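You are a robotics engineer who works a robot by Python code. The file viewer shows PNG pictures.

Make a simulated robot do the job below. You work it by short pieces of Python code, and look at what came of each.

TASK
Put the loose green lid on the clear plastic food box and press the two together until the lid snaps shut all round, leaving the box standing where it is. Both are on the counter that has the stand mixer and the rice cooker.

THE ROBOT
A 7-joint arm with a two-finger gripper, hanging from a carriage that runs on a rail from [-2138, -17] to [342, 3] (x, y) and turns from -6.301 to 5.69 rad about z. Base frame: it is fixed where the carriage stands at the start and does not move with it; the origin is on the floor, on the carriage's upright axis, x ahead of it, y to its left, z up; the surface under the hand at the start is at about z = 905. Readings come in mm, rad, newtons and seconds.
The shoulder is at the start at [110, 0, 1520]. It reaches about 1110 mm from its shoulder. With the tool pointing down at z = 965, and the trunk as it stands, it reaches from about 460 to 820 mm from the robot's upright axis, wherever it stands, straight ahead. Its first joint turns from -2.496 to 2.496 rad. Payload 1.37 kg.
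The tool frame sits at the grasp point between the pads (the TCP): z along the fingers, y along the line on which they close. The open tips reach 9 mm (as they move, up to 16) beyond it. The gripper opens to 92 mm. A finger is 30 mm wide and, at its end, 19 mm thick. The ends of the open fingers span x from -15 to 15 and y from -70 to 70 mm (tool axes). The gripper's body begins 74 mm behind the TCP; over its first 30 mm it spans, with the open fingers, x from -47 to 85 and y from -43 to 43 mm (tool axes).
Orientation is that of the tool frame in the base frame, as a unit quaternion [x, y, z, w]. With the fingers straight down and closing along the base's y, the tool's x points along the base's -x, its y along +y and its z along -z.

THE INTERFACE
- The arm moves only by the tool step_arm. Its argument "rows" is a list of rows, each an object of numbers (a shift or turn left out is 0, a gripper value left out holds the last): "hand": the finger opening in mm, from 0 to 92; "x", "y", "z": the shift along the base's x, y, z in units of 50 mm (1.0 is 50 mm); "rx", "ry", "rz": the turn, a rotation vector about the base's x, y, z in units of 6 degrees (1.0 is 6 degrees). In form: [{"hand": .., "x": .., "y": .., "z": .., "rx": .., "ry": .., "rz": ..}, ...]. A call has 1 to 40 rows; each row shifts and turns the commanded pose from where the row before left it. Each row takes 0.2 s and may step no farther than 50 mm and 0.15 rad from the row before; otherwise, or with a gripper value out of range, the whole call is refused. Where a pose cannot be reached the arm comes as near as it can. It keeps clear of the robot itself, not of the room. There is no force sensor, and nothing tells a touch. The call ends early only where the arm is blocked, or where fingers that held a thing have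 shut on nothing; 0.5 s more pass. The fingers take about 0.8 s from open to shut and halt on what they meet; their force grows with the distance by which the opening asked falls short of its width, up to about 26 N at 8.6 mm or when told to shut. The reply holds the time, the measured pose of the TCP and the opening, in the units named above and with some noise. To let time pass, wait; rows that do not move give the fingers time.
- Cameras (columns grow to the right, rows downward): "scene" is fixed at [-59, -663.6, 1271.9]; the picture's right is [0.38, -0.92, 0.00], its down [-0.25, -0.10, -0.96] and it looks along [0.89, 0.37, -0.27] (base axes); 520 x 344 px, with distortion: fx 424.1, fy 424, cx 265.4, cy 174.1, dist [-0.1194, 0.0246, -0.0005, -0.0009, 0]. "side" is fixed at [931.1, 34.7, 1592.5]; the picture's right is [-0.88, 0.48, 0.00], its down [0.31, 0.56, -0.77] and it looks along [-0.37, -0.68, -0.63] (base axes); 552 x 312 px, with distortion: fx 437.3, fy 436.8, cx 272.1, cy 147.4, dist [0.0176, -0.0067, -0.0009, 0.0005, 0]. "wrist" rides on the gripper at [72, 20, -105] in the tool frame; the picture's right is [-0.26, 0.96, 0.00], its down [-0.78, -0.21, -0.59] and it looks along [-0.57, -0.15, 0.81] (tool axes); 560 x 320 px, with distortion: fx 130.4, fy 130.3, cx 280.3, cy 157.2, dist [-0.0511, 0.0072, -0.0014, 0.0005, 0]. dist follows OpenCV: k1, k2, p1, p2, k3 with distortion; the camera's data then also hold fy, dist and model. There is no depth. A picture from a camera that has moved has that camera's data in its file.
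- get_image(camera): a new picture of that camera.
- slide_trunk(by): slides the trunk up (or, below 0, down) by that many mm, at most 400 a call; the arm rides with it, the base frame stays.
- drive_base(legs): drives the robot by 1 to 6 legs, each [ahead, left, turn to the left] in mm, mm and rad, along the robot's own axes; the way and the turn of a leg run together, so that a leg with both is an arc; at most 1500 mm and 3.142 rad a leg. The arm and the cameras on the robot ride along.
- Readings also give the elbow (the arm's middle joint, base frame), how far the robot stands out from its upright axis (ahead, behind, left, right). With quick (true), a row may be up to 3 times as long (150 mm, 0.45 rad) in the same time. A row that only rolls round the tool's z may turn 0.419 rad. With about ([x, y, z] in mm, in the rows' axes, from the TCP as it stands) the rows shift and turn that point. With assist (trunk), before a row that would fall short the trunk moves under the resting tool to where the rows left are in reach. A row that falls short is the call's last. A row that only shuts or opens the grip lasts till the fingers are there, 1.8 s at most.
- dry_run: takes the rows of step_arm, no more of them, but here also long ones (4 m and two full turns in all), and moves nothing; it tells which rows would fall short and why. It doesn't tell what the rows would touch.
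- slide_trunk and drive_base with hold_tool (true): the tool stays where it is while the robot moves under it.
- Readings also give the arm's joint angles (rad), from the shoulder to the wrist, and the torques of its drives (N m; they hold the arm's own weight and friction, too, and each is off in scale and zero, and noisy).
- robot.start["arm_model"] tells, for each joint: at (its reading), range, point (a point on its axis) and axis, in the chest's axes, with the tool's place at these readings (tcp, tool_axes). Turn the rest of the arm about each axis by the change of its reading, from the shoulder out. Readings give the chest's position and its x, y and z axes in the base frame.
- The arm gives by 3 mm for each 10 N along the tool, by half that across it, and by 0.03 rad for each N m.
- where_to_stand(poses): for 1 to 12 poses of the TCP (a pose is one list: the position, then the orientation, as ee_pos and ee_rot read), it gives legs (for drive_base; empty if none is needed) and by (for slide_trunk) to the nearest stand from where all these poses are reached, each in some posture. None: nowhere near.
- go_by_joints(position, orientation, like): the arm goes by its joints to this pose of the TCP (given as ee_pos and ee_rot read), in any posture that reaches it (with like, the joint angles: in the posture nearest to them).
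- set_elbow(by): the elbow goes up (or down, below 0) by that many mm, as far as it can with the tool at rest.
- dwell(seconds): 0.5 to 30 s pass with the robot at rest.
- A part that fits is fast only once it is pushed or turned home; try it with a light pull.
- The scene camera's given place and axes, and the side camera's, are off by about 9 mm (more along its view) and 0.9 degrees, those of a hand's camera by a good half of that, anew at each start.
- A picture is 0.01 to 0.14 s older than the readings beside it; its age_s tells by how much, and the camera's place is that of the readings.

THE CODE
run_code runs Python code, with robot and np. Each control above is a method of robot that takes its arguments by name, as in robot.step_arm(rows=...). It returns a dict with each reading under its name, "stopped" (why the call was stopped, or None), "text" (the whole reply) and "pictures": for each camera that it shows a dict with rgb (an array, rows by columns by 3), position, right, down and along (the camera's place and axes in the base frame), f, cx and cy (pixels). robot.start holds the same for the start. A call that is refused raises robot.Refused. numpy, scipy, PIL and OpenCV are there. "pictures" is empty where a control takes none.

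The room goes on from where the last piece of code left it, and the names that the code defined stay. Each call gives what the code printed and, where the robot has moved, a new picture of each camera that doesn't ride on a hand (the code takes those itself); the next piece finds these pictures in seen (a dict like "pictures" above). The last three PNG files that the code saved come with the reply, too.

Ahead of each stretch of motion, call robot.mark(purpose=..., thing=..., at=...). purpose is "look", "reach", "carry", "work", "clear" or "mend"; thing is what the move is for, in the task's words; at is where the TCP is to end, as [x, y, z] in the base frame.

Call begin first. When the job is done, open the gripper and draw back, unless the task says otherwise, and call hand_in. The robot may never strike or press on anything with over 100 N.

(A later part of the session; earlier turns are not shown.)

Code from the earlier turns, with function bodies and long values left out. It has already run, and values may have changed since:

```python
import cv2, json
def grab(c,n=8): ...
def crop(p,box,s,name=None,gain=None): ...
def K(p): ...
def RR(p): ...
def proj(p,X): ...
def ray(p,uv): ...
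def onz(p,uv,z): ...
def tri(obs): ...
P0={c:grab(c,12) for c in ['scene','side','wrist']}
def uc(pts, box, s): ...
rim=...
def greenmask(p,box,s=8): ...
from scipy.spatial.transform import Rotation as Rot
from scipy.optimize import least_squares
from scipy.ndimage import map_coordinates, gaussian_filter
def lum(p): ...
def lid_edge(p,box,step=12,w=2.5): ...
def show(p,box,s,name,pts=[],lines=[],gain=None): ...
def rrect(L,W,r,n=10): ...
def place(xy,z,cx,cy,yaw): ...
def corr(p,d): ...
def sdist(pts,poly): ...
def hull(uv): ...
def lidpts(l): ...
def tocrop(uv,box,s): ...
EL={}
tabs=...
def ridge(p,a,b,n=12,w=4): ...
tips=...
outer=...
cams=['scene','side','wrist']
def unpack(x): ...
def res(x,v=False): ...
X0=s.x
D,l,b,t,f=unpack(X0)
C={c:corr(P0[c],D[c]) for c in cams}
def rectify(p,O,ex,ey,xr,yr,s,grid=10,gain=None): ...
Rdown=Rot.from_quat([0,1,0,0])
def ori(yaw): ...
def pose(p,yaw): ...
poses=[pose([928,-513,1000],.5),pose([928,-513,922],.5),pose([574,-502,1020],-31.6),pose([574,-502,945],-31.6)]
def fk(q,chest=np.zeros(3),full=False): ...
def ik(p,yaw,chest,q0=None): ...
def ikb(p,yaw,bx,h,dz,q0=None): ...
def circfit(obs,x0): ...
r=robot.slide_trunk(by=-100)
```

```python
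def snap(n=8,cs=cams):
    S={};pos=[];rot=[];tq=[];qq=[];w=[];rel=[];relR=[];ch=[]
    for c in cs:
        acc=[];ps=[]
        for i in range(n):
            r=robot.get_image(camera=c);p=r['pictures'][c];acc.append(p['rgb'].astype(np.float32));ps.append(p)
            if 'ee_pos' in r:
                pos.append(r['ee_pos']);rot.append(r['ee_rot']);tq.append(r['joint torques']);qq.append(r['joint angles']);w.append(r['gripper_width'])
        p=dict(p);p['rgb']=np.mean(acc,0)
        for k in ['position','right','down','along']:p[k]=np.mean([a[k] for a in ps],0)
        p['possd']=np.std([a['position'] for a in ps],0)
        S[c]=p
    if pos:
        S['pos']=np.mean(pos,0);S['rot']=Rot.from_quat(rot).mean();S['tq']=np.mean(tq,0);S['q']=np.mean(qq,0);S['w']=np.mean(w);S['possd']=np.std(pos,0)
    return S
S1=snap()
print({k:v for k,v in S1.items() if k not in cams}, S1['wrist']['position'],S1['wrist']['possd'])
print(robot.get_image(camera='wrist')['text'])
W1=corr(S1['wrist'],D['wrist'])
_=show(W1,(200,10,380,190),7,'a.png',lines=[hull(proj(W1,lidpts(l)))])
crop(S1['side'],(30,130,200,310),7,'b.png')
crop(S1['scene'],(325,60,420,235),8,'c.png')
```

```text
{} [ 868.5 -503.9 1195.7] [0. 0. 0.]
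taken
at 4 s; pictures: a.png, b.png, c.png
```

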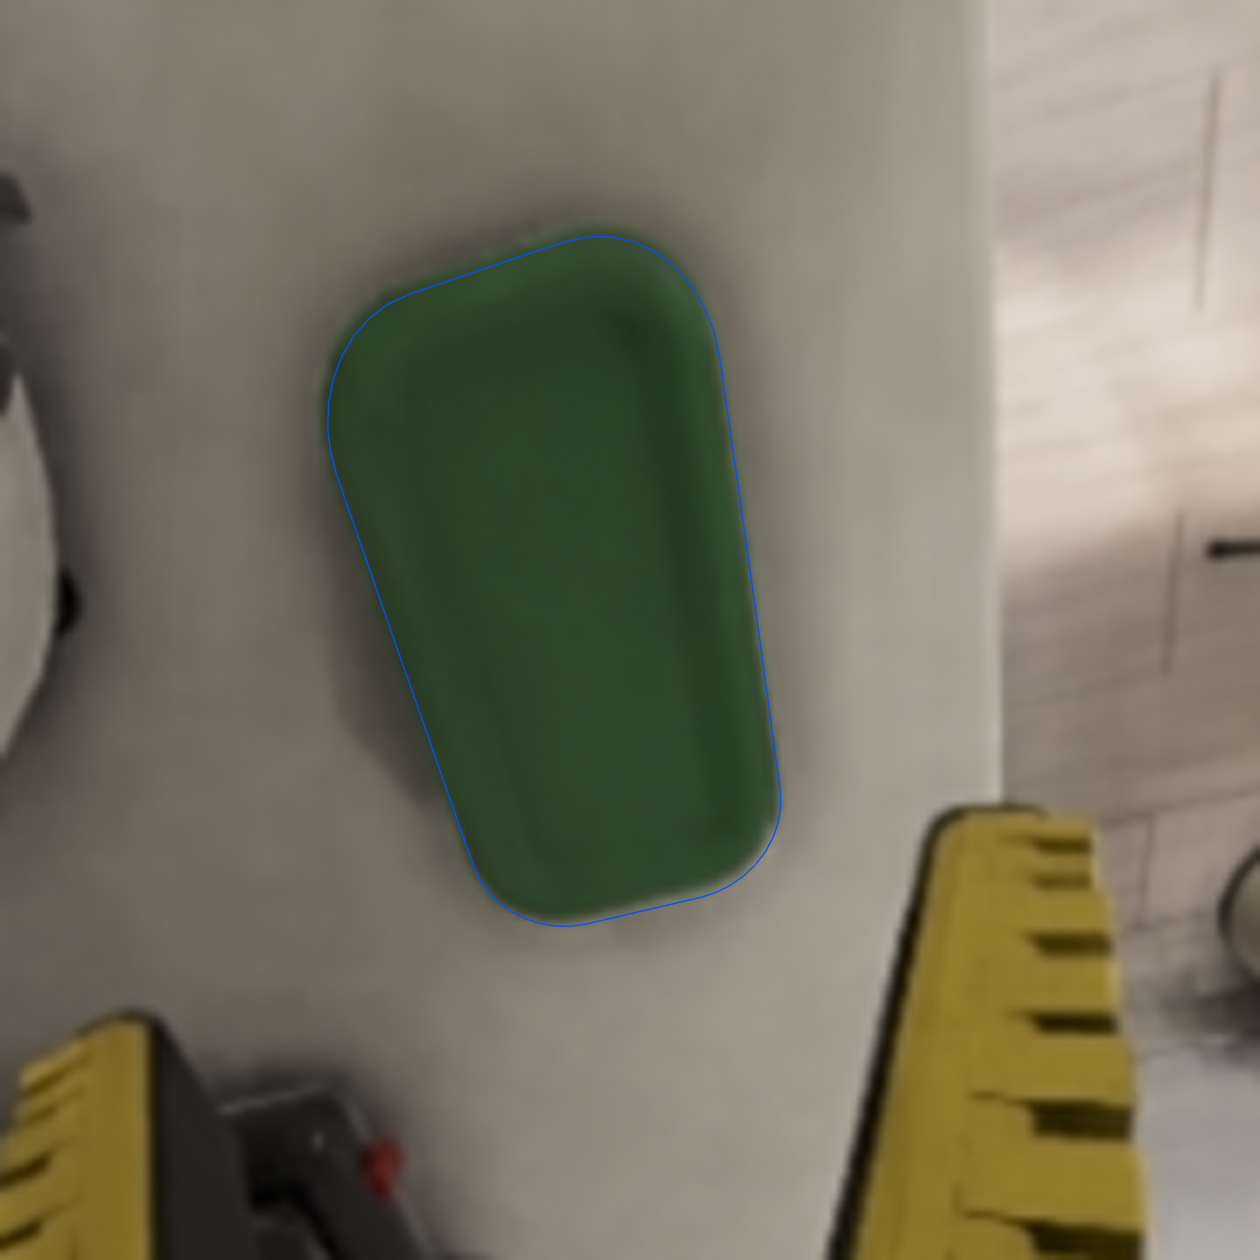

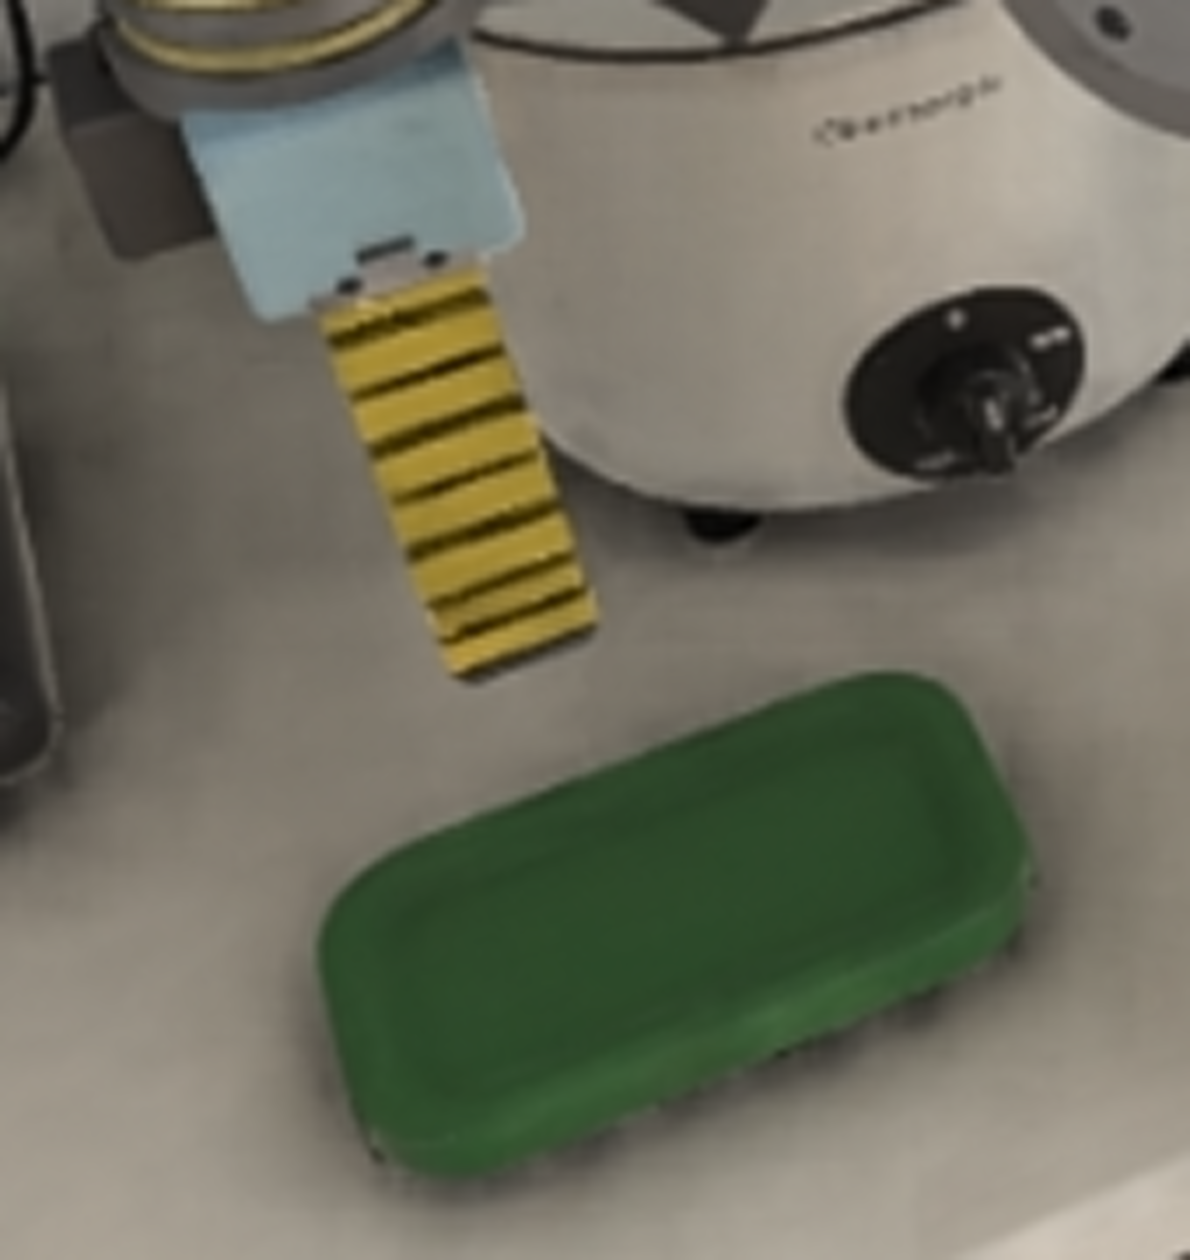

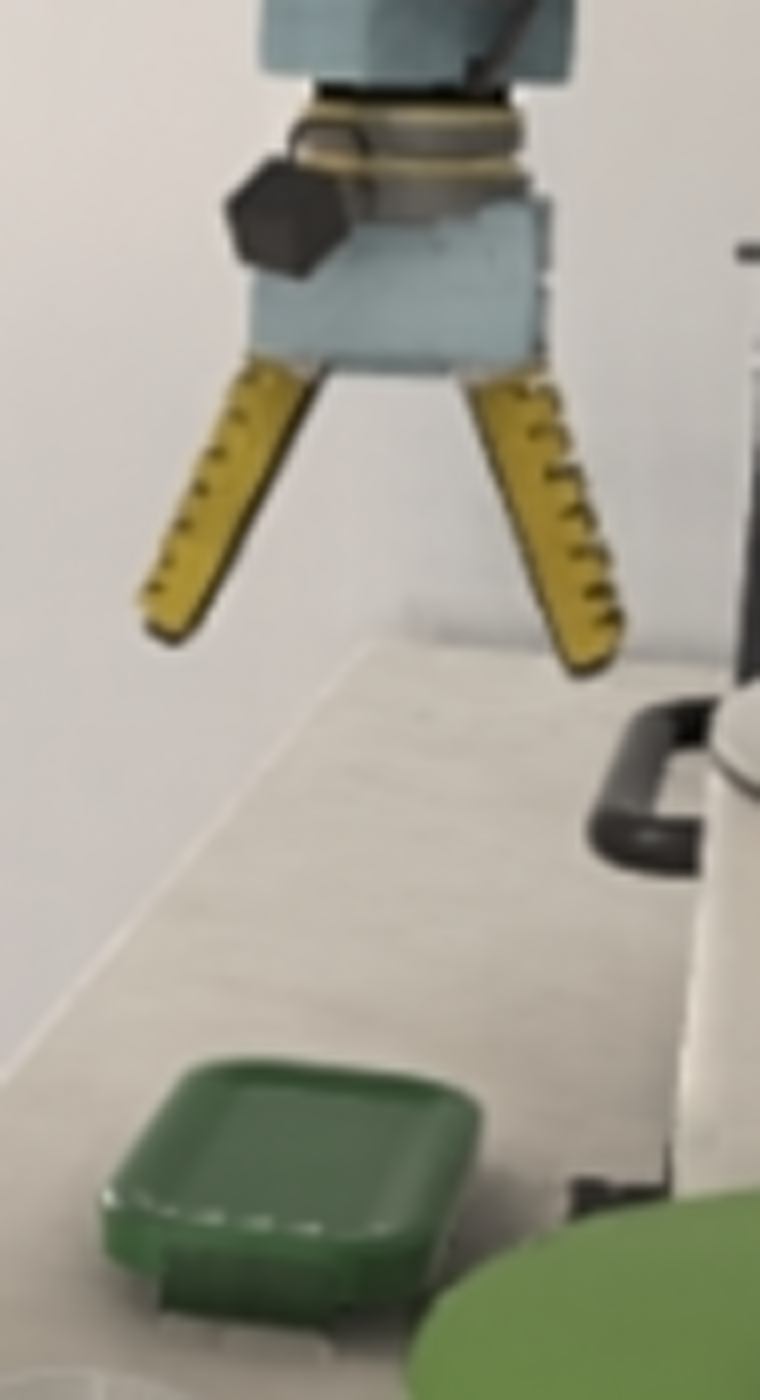

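```python
LOG=[]
def mkrows(dp,drot=(0,0,0),n=5,hand=None,ease=True):
    s=np.linspace(0,1,n+1)
    if ease and n>2: s=.5*s+.5*(3*s**2-2*s**3)
    rows=[]
    for d in np.diff(s):
        row=dict(zip(['x','y','z'],[float(v*d/50) for v in dp]));row.update(zip(['rx','ry','rz'],[float(v*d/6) for v in drot]))
        if hand is not None: row['hand']=hand
        rows.append(row)
    return rows
def rep(r):
    global last
    last=r;LOG.append(r)
    e=(Rot.from_quat(r['ee_rot'])*Rdown.inv()).as_euler('xyz',degrees=True)
    print('t',r['time'],'pos',r['ee_pos'],'eul',e,'w',r['gripper_width'],'stopped',r['stopped'],'\n q',r['joint angles'],'tq',r['joint torques'],'chest',r['chest position'])
    return r
def step(rows,**k): return rep(robot.step_arm(rows=rows,**k))
rows=mkrows(np.array([925.5,-515,950])-[939.2,-522.5,1090],n=6)
print(robot.dry_run(rows=rows+[{'z':-.7}])['text'])
step(rows)
S2=snap()
W2=corr(S2['wrist'],D['wrist']);print(S2['wrist']['position'])
_=show(W2,(170,10,390,230),6,'a.png',lines=[hull(proj(W2,lidpts(l)))])
```

```text
every row is in reach
t 5.8 pos [926.4, -514.5, 950.7] eul [ 0.11 -0.    0.57] w 91.8 stopped None 
 q [0.419, 0.525, 0.288, 0.01, -0.002, -0.539, -0.995] tq [1.0, 21.39, -1.16, 2.77, -0.09, -0.29, -0.15] chest [338.3, 2.4, 1337.9]
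[ 854.1 -495.9 1056.6]
at 6 s; pictures: scene, side, a.png
```

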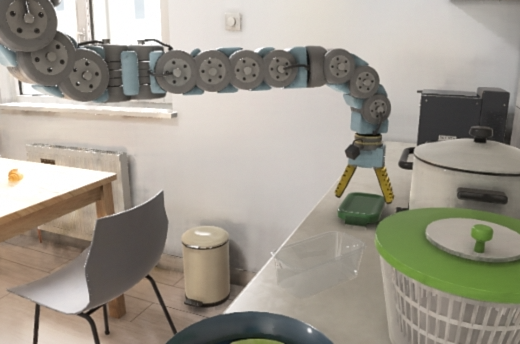

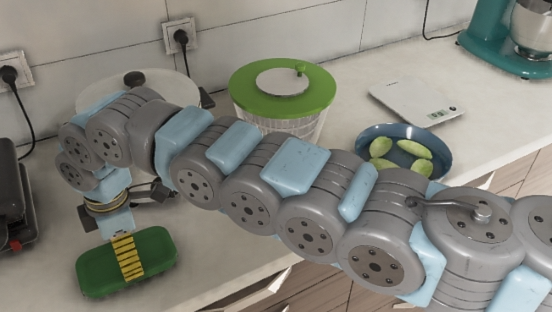

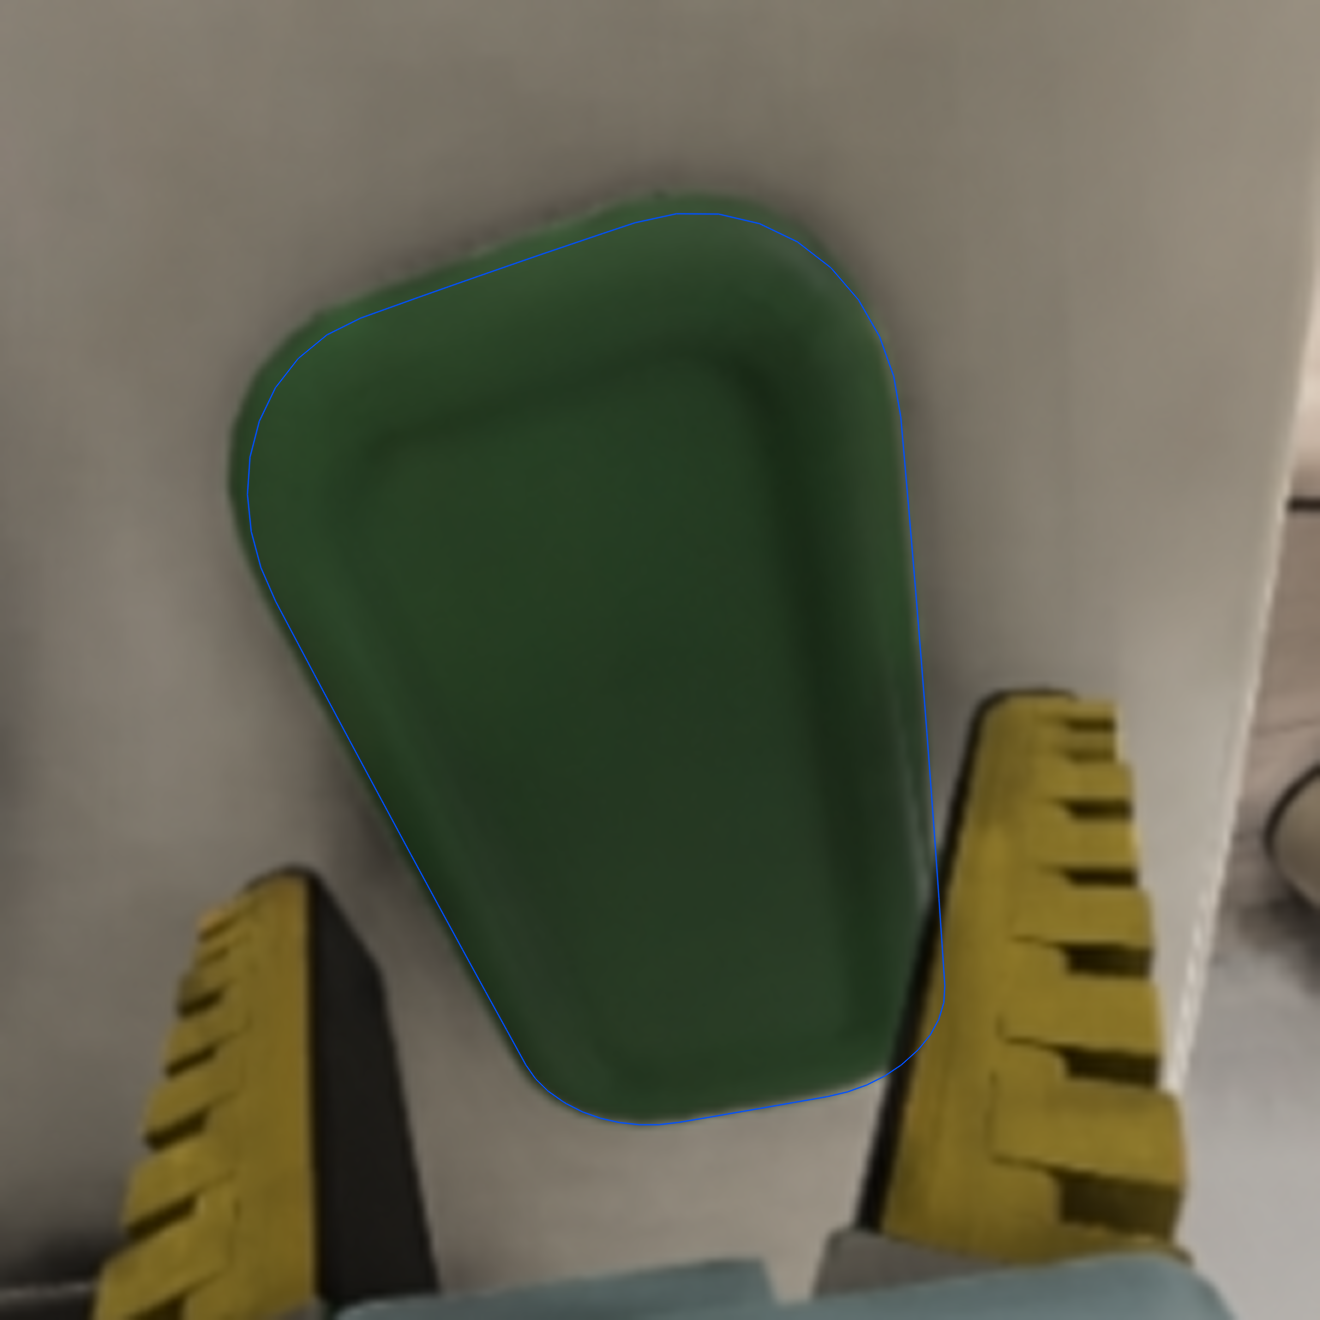

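```python
def model_edges(p,poly,step=2.,w=5,mode='green',thr=0):
    d=np.r_[0,np.cumsum(np.linalg.norm(np.diff(np.vstack([poly,poly[:1]]),axis=0),axis=1))]
    pp=np.vstack([poly,poly[:1]]);ss=np.arange(0,d[-1],step)
    c=np.c_[np.interp(ss,d,pp[:,0]),np.interp(ss,d,pp[:,1])]
    t=np.roll(c,-1,0)-np.roll(c,1,0);t/=np.linalg.norm(t,axis=1)[:,None];n=np.c_[t[:,1],-t[:,0]]
    if np.mean(np.sum(n*(c-c.mean(0)),1))<0:n=-n
    a=p['rgb'];L=(a[...,0]+a[...,2])/2-.3*a[...,1]
    ts=np.arange(-w,w,.05);out=[]
    for ci,ni in zip(c,n):
        q=ci+ts[:,None]*ni
        v=map_coordinates(L,[q[:,1],q[:,0]],order=3,prefilter=False);dd=np.gradient(v)/.05;k=np.argmax(dd)
        if not(0<k<len(ts)-1) or dd[k]<thr: continue
        gi=cv2.getRectSubPix(a.astype(np.float32),(1,1),tuple(map(float,q[k]-2*ni)))[0,0];go=cv2.getRectSubPix(a.astype(np.float32),(1,1),tuple(map(float,q[k]+2.5*ni)))[0,0]
        if gi[1]-gi[0]>8 and go[1]-go[0]<6 and go[2]>.7*go[0] and go[0]>50: out.append(q[k])
    return np.array(out)
E1=model_edges(S1['wrist'],hull(proj(W1,lidpts(l))));E2=model_edges(S2['wrist'],hull(proj(W2,lidpts(l))),step=4,w=6)
show(W2,(170,10,390,230),6,'a.png',pts=E2)
rd=[robot.start,r,last];cw=[P0['wrist'],S1['wrist'],S2['wrist']]
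for a,p in zip(rd,cw):
    Rt=Rot.from_quat(a['ee_rot']);print(Rt.inv().apply(p['position']-a['ee_pos']),np.round(Rt.inv().apply(RR(p)).ravel()*100,2))
camT=np.mean([Rot.from_quat(a['ee_rot']).inv().apply(p['position']-a['ee_pos']) for a,p in zip(rd,cw)],0)
camT=np.clip(camT,[71.5,19.5,-105.5],[72.5,20.5,-104.5])
camR=Rot.from_matrix([Rot.from_quat(a['ee_rot']).inv().apply(RR(p)) for a,p in zip(rd,cw)]).mean().as_matrix()
def toolpose(a,p):
    R1=Rot.from_quat(a['ee_rot']);R2=Rot.from_matrix(RR(p).T@camR)
    R=Rot.concatenate([R1,R2]).mean()
    return (np.array(a['ee_pos'])+p['position']-R2.apply(camT))/2,R
TP=[toolpose(a,p) for a,p in zip(rd,cw)]
def wcam(p,T,d):
    q=dict(p);q['position']=T[0]+T[1].apply(camT);q['right'],q['down'],q['along']=T[1].apply(camR);return corr(q,d)
def pert(T,e): return T[0]+e[:3],Rot.from_rotvec(np.radians(e[3:]))*T[1]
tipsA=[(0,)+a for a in tips]+[(1,'scene',(-1,1),uc([170,646],(325,60),8)),(1,'scene',(-1,-1),uc([580,678],(325,60),8))]
outerA=[(0,)+a for a in outer]+[(1,'side',(1,1),uc([452,668],(30,130),7)),(1,'side',(-1,1),uc([599,612],(30,130),7))]
def res2(x,v=False):
    D,l,b,t,f=unpack(x);e=x[40:58].reshape(3,6);T=[pert(a,k) for a,k in zip(TP,e)]
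    C={c:corr(P0[c],D[c]) for c in cams};Wc=[wcam(p,a,D['wrist']) for p,a in zip(cw,T)];C['wrist']=Wc[0];R={}
    R['prior']=np.r_[D['scene']/[5,5,8,.55,.55,.55],D['side']/[5,5,8,.55,.55,.55],D['wrist']/[3,3,4,.33,.33,.33],(t[2]-905)/2,(f[1]-9)/.7,(f[2]-70)/.7]
    R['e']=(e/[.4,.4,.4,.1,.1,.1]).ravel()
    for c in cams:
        R['lid'+c]=sdist(EL[c],hull(proj(C[c],lidpts(l))))/.6
        R['box'+c]=sdist(rim[c],hull(proj(C[c],np.vstack([place(rrect(*b[3:6]),b[6]-dz,*b[:3]) for dz in (0,2)]))))/.7
    R['l1']=sdist(E1,hull(proj(Wc[1],lidpts(l))))/.7;R['l2']=sdist(E2,hull(proj(Wc[2],lidpts(l))))/.7
    R['tab']=np.concatenate([proj(C[c],place([s[0]*(l[3]/2+t[0]),s[1]*t[1]],t[2],*l[:3]))[0]-uv for c,s,uv in tabs])/.7
    R['tip']=np.concatenate([proj(C[c],T[i][0]+T[i][1].apply([-s[0]*15,s[1]*f[0],f[1]]))[0]-uv for i,c,s,uv in tipsA])/1.
    R['out']=np.concatenate([proj(C[c],T[i][0]+T[i][1].apply([-s[0]*15,s[1]*f[2],f[3]]))[0]-uv for i,c,s,uv in outerA])/1.
    if v: return R
    return np.concatenate(list(R.values()))
s=least_squares(res2,np.r_[X0,np.zeros(18)],x_scale='jac',loss='soft_l1');X1=s.x
sd=np.sqrt(np.diag(np.linalg.inv(s.jac.T@s.jac)))
for a,b in zip(unpack(s.x),unpack(sd)):print(a,'\n   +-',b)
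print(np.degrees(s.x[[20,28]]),s.x[40:].reshape(3,6),[a[0] for a in TP])
for k,v in res2(s.x,True).items():print(k,np.sqrt(np.mean(v**2)), v if len(v)<18 else '')
D,l,b,t,f=unpack(X1)
```

```text
[  72.39   20.8  -106.14] [-26.22  96.5   -0.11 -78.02 -21.27 -58.82 -56.79 -15.34  80.87]
[  70.92   19.72 -105.92] [-25.9   96.59  -0.   -77.94 -20.9  -59.06 -57.05 -15.3   80.69]
[  72.11   19.53 -105.86] [-25.94  96.58  -0.05 -78.11 -21.02 -58.79 -56.79 -15.21  80.89]
{'scene': array([-1.94,  0.77, -0.1 ,  0.03,  0.24, -0.14]), 'side': array([-4.25,  5.26,  5.68, -0.08,  0.42, -0.52]), 'wrist': array([ 1.26, -1.57,  3.32,  0.21,  0.26, -0.01])} 
   +- {'scene': array([2.2 , 2.25, 3.65, 0.15, 0.14, 0.24]), 'side': array([3.78, 4.23, 2.01, 0.29, 0.27, 0.14]), 'wrist': array([0.75, 0.8 , 1.13, 0.14, 0.15, 0.19])}
[ 925.14 -513.08    0.01  167.86   96.13   28.5   914.91  932.38] 
   +- [0.86 0.69 0.   0.64 0.43 0.38 1.32 1.32]
[ 573.92 -501.37   -0.55  160.11   88.71   24.37  964.57] 
   +- [0.92 1.   0.01 1.09 1.08 1.93 1.24]
[  0.96  25.21 906.24] 
   +- [0.82 0.85 1.43]
[58.49  8.93 70.03 -3.56] 
   +- [0.67 0.67 0.53 1.23]
[  0.61 -31.69] [[-0.04  0.   -0.1   0.    0.02  0.01]
 [ 0.26 -0.16  0.25  0.01 -0.1   0.02]
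 [-0.22  0.15 -0.13  0.01  0.07  0.  ]] [array([ 593.85, -533.84, 1189.59]), array([ 939.96, -522.85, 1089.89]), array([ 926.19, -514.7 ,  950.83])]
prior 0.5695771955891495 
e 0.4265582726637537 
lidscene 0.23552932413146493 
boxscene 0.8888271766551238 [ 2.26 -0.01 -1.06  0.1  -0.03  0.7   0.84 -0.03 -0.21  0.65]
lidside 0.26328240724827756 
boxside 0.2209794735564757 
lidwrist 0.5200944766536106 
boxwrist 0.6497493383327134 
l1 0.21948034943304892 
l2 0.3393943727160024 
tab 0.4630974644374847 [-0.12  0.11  0.15  0.65 -0.48 -0.54 -1.14  0.15 -0.18 -0.29  0.19 -0.33]
tip 0.6174058903609773 [-1.2  -0.17  0.94 -0.74 -0.14 -0.08 -0.29 -0.19 -0.44 -1.17  0.04  0.03  0.02  0.52 -0.92  0.59]
out 0.42571262337711874 [ 0.24 -0.33  0.19 -0.05  0.22 -0.43 -0.03  0.06 -0.27  0.57 -0.32  0.69 -0.19  1.04]
at 6 s; pictures: a.png
```

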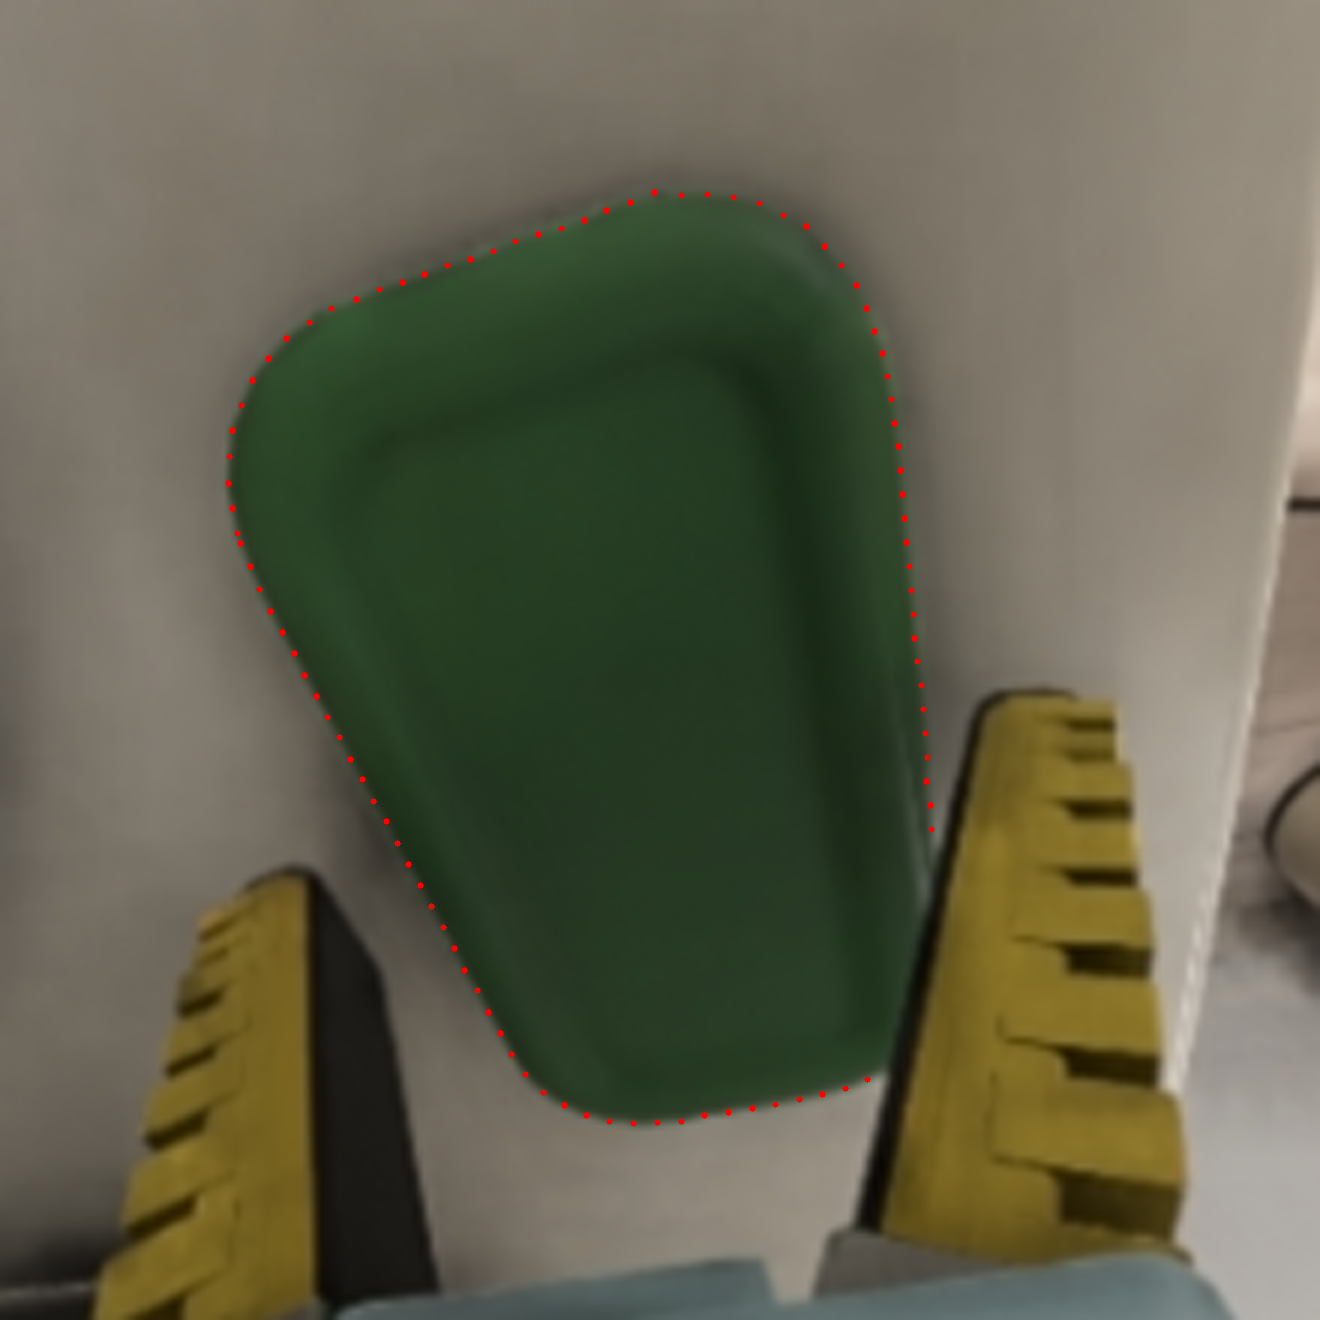

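```python
rows=mkrows(np.array([925.1,-513.1,924.5])-[926.0,-514.6,950.7],n=3)+[{'hand':80},{'hand':80}]
step(rows)
S3=snap();r3=last
crop(S3['wrist'],(150,10,410,250),5,'a.png')
crop(S3['scene'],(320,150,410,235),12,'b.png')
```

```text
t 7.4 pos [925.8, -515.2, 926.4] eul [ 0.34 -0.12  0.8 ] w 94.9 stopped None 
 q [0.45, 0.515, 0.267, 0.003, 0.017, -0.522, -0.986] tq [1.98, 18.51, -1.41, 1.84, -0.05, 0.23, -0.01] chest [338.3, 2.4, 1337.9]
at 7 s; pictures: scene, side, a.png, b.png
```

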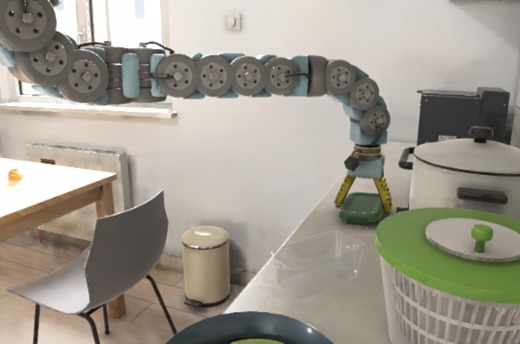

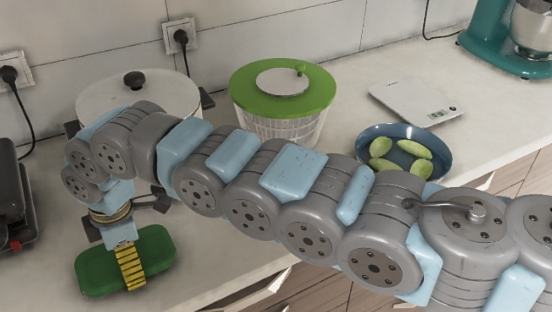

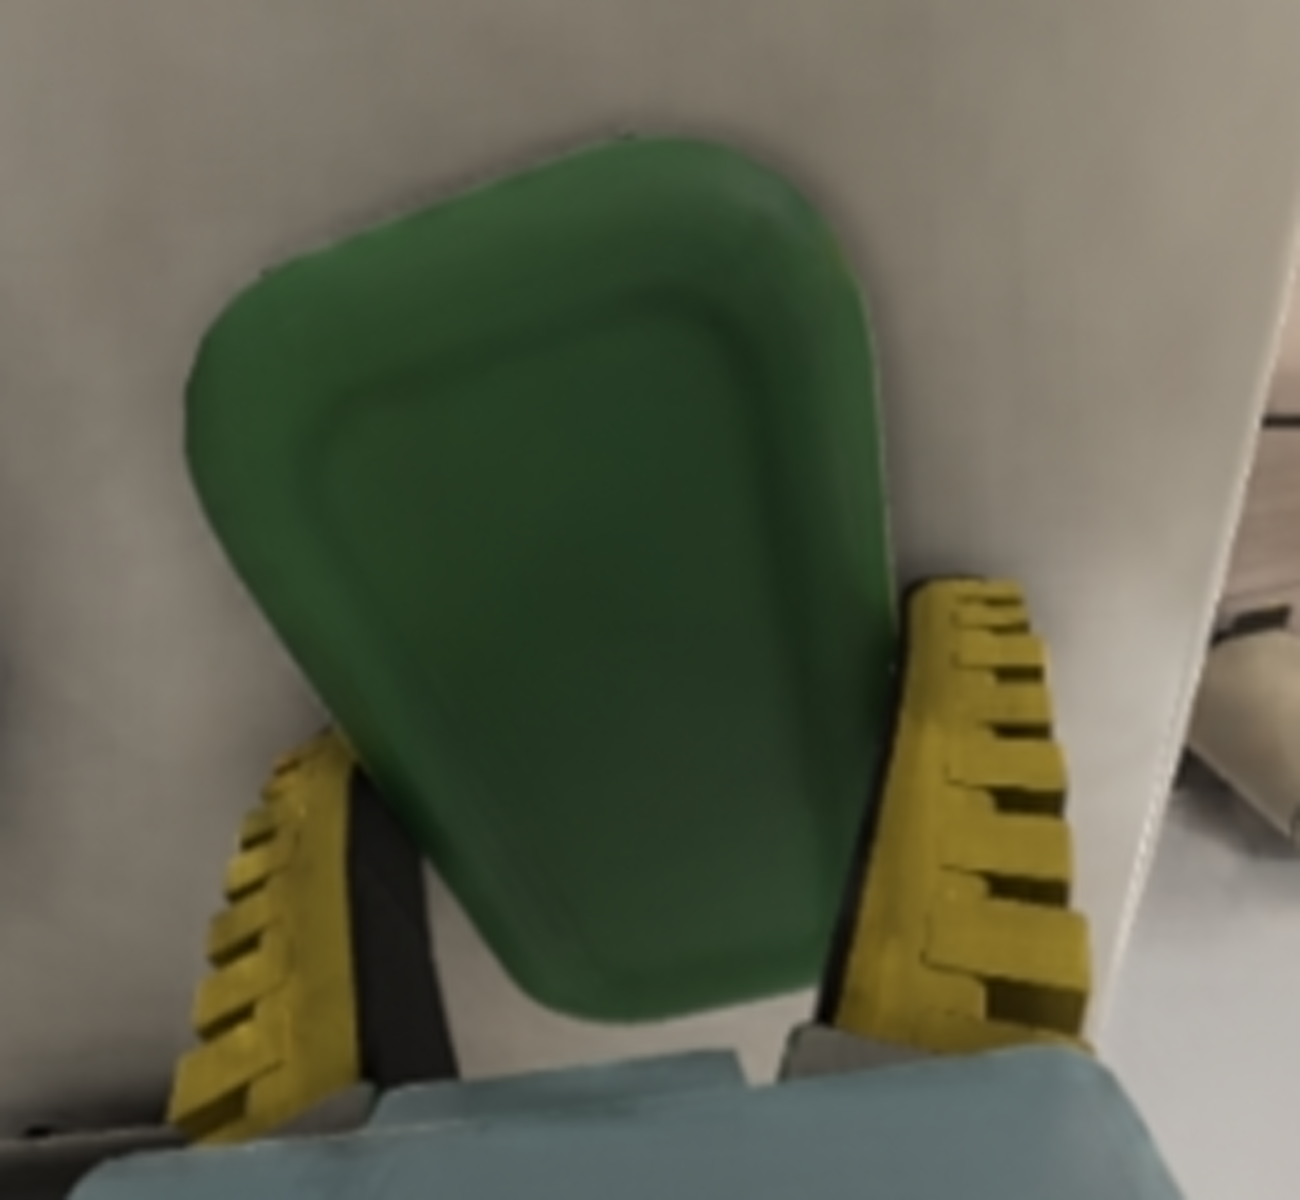

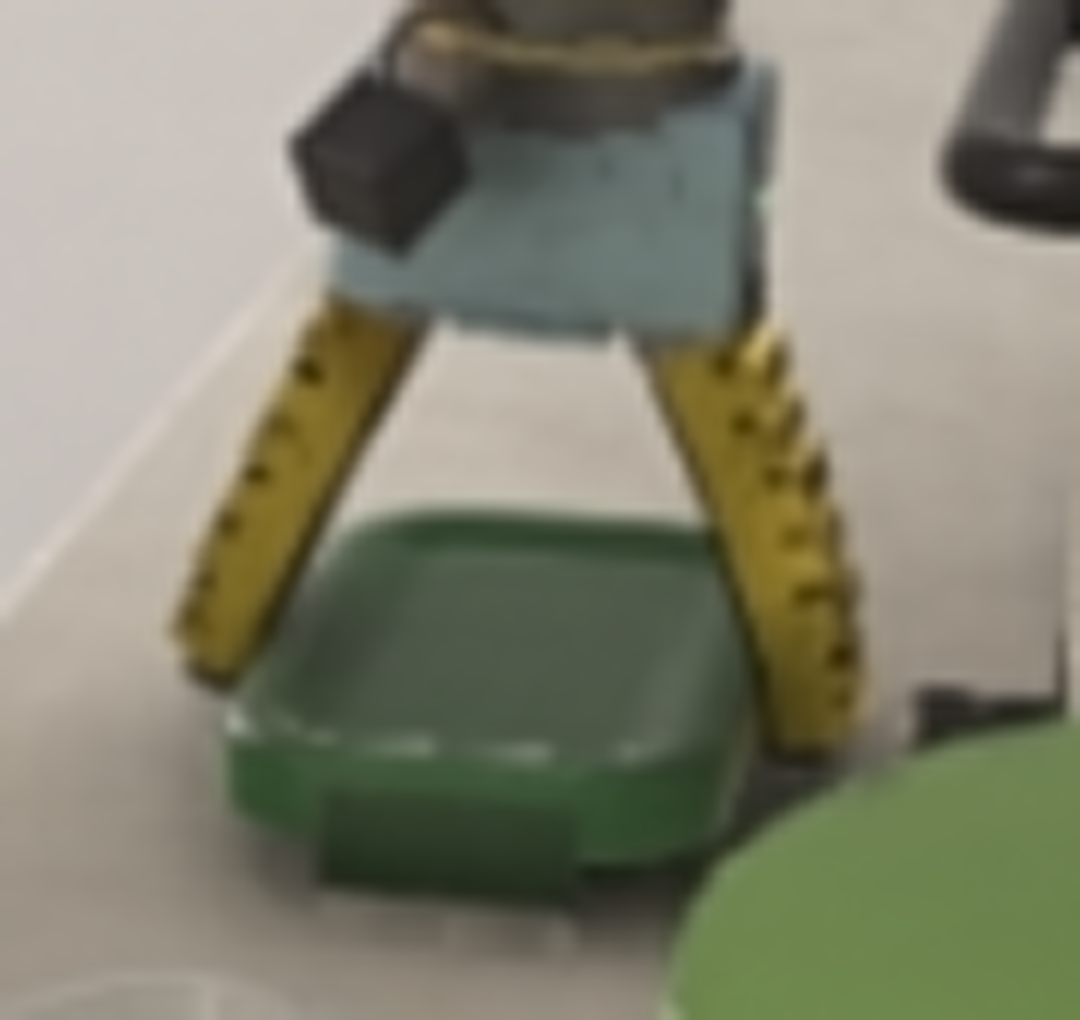

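```python
robot.mark(purpose='carry',thing='green lid',at=[574,-501,966])
step(mkrows([0,14,100],n=7))
S4=snap();r4=last
crop(S4['wrist'],(150,10,410,250),5,'a.png')
crop(S4['scene'],(320,110,410,195),12,'b.png')
```

```text
t 9.3 pos [925.0, -501.5, 1024.7] eul [ 0.23 -0.    0.69] w 94.6 stopped None 
 q [0.272, 0.546, 0.375, 0.047, -0.045, -0.602, -1.03] tq [0.82, 21.63, -3.02, 3.83, 0.12, -0.09, -0.1] chest [338.2, 2.3, 1337.9]
at 9 s; pictures: scene, side, a.png, b.png
```

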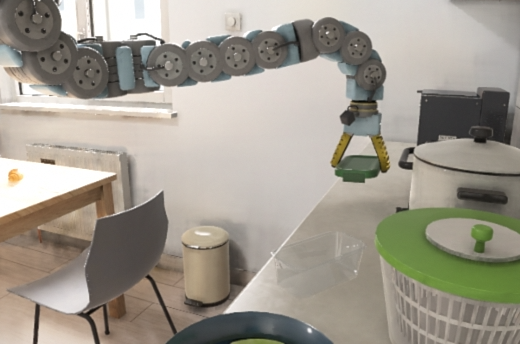

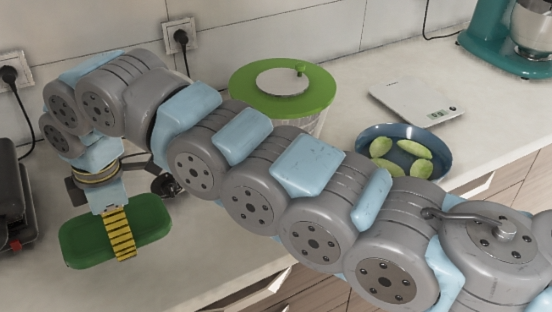

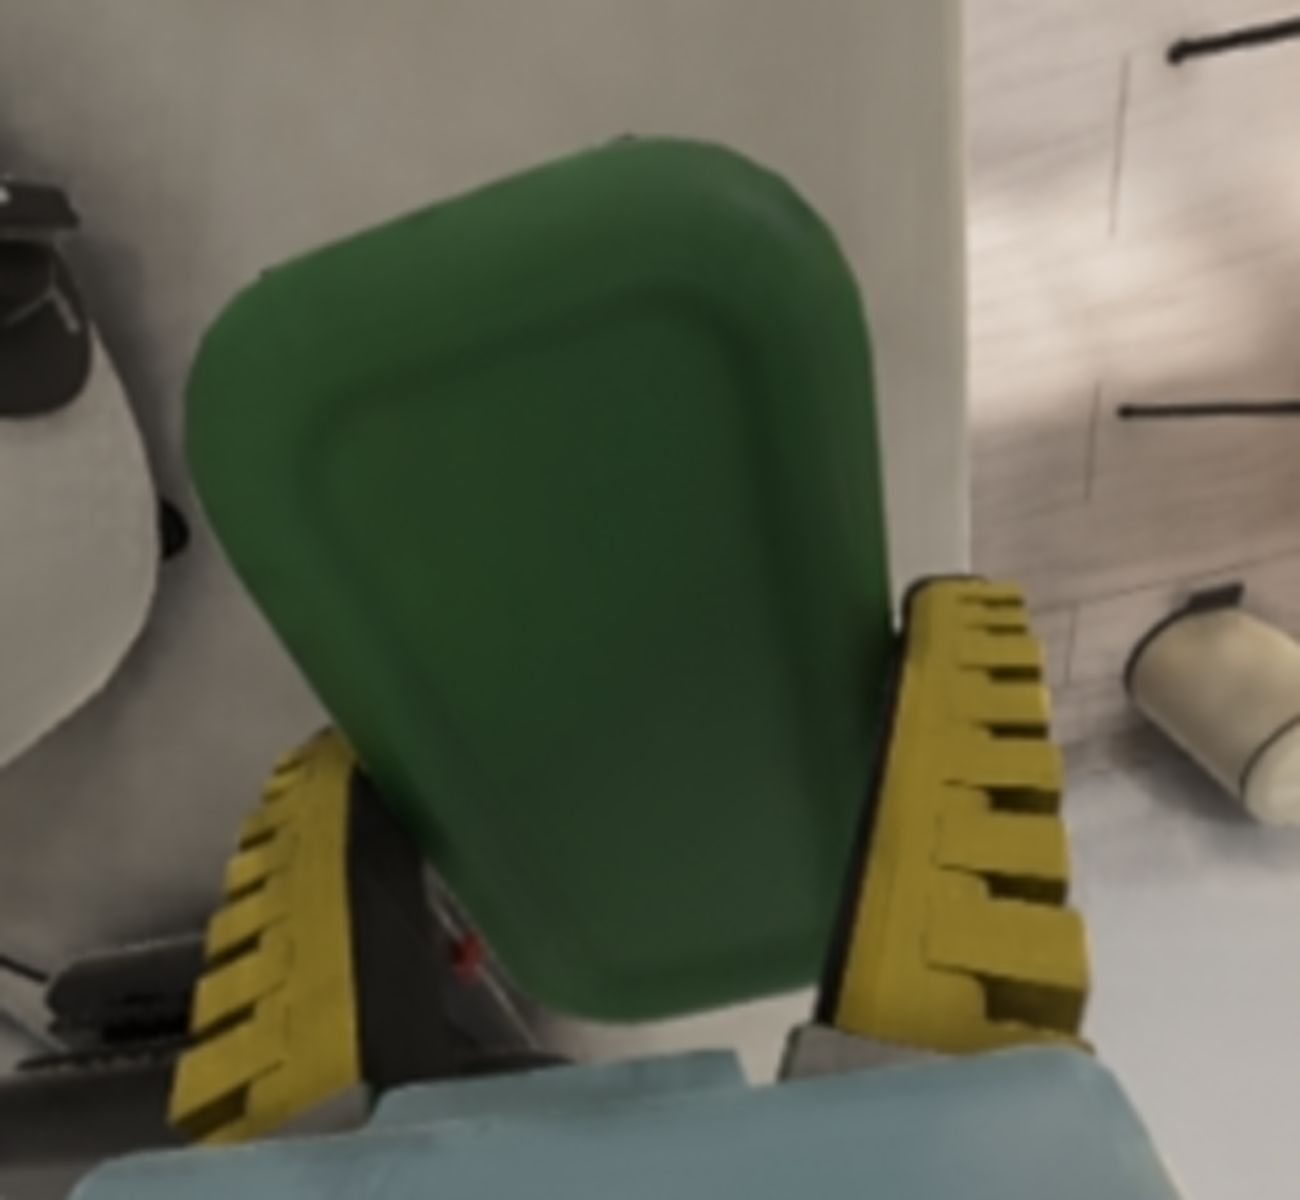

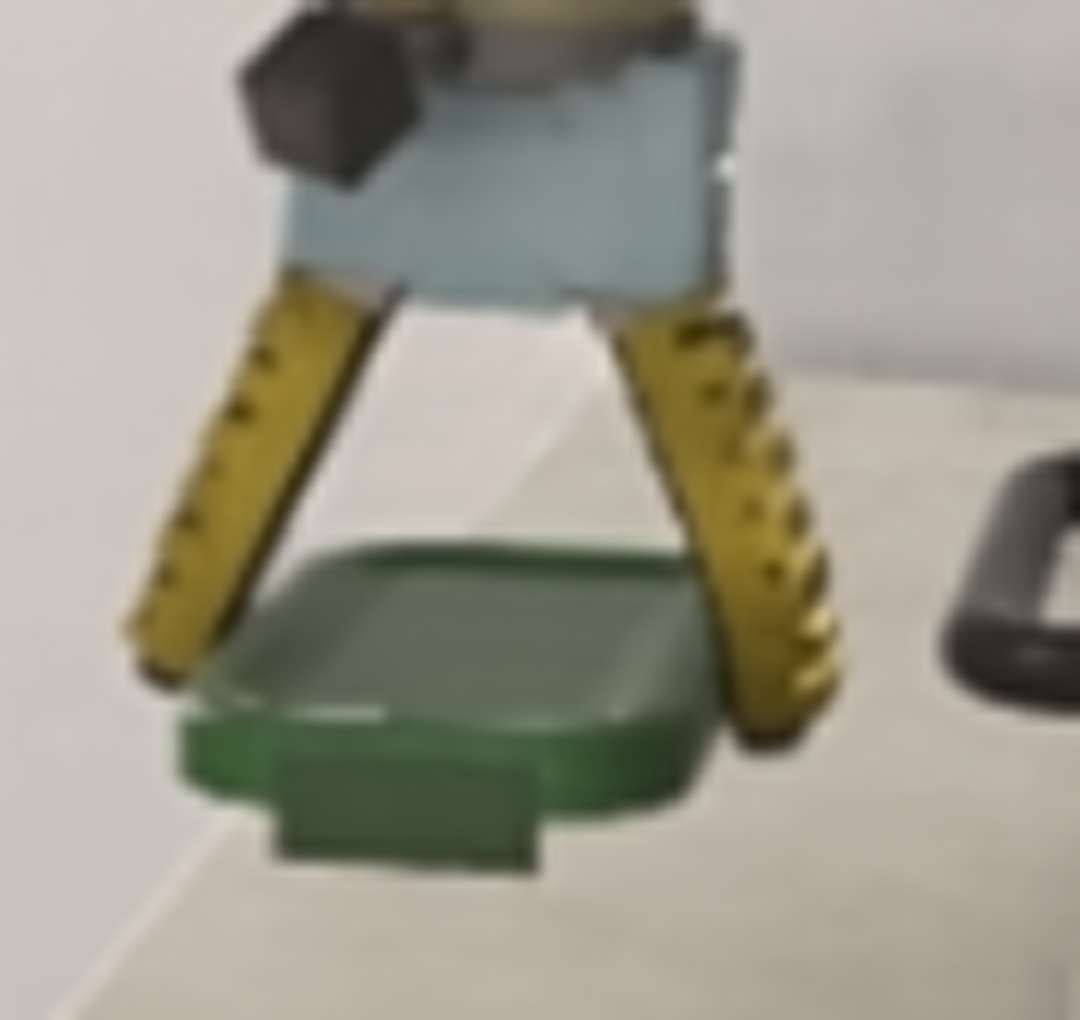

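```python
rep(robot.drive_base(legs=[[-290,0,0]]))
S5=snap();r5=last
crop(S5['wrist'],(150,0,410,250),5,'a.png')
crop(S5['scene'],(260,130,430,305),7,'b.png')
crop(S5['side'],(180,90,360,225),8,'c.png')
```

```text
t 11.5 pos [646.1, -501.9, 1024.7] eul [ 0.23 -0.12  0.69] w 94.6 stopped None 
 q [0.271, 0.546, 0.377, 0.047, -0.044, -0.604, -1.031] tq [2.49, 20.71, -1.15, 4.1, 0.04, -0.24, -0.08] chest [58.6, 0.7, 1336.8]
at 11 s; pictures: scene, side, a.png, b.png, c.png
```

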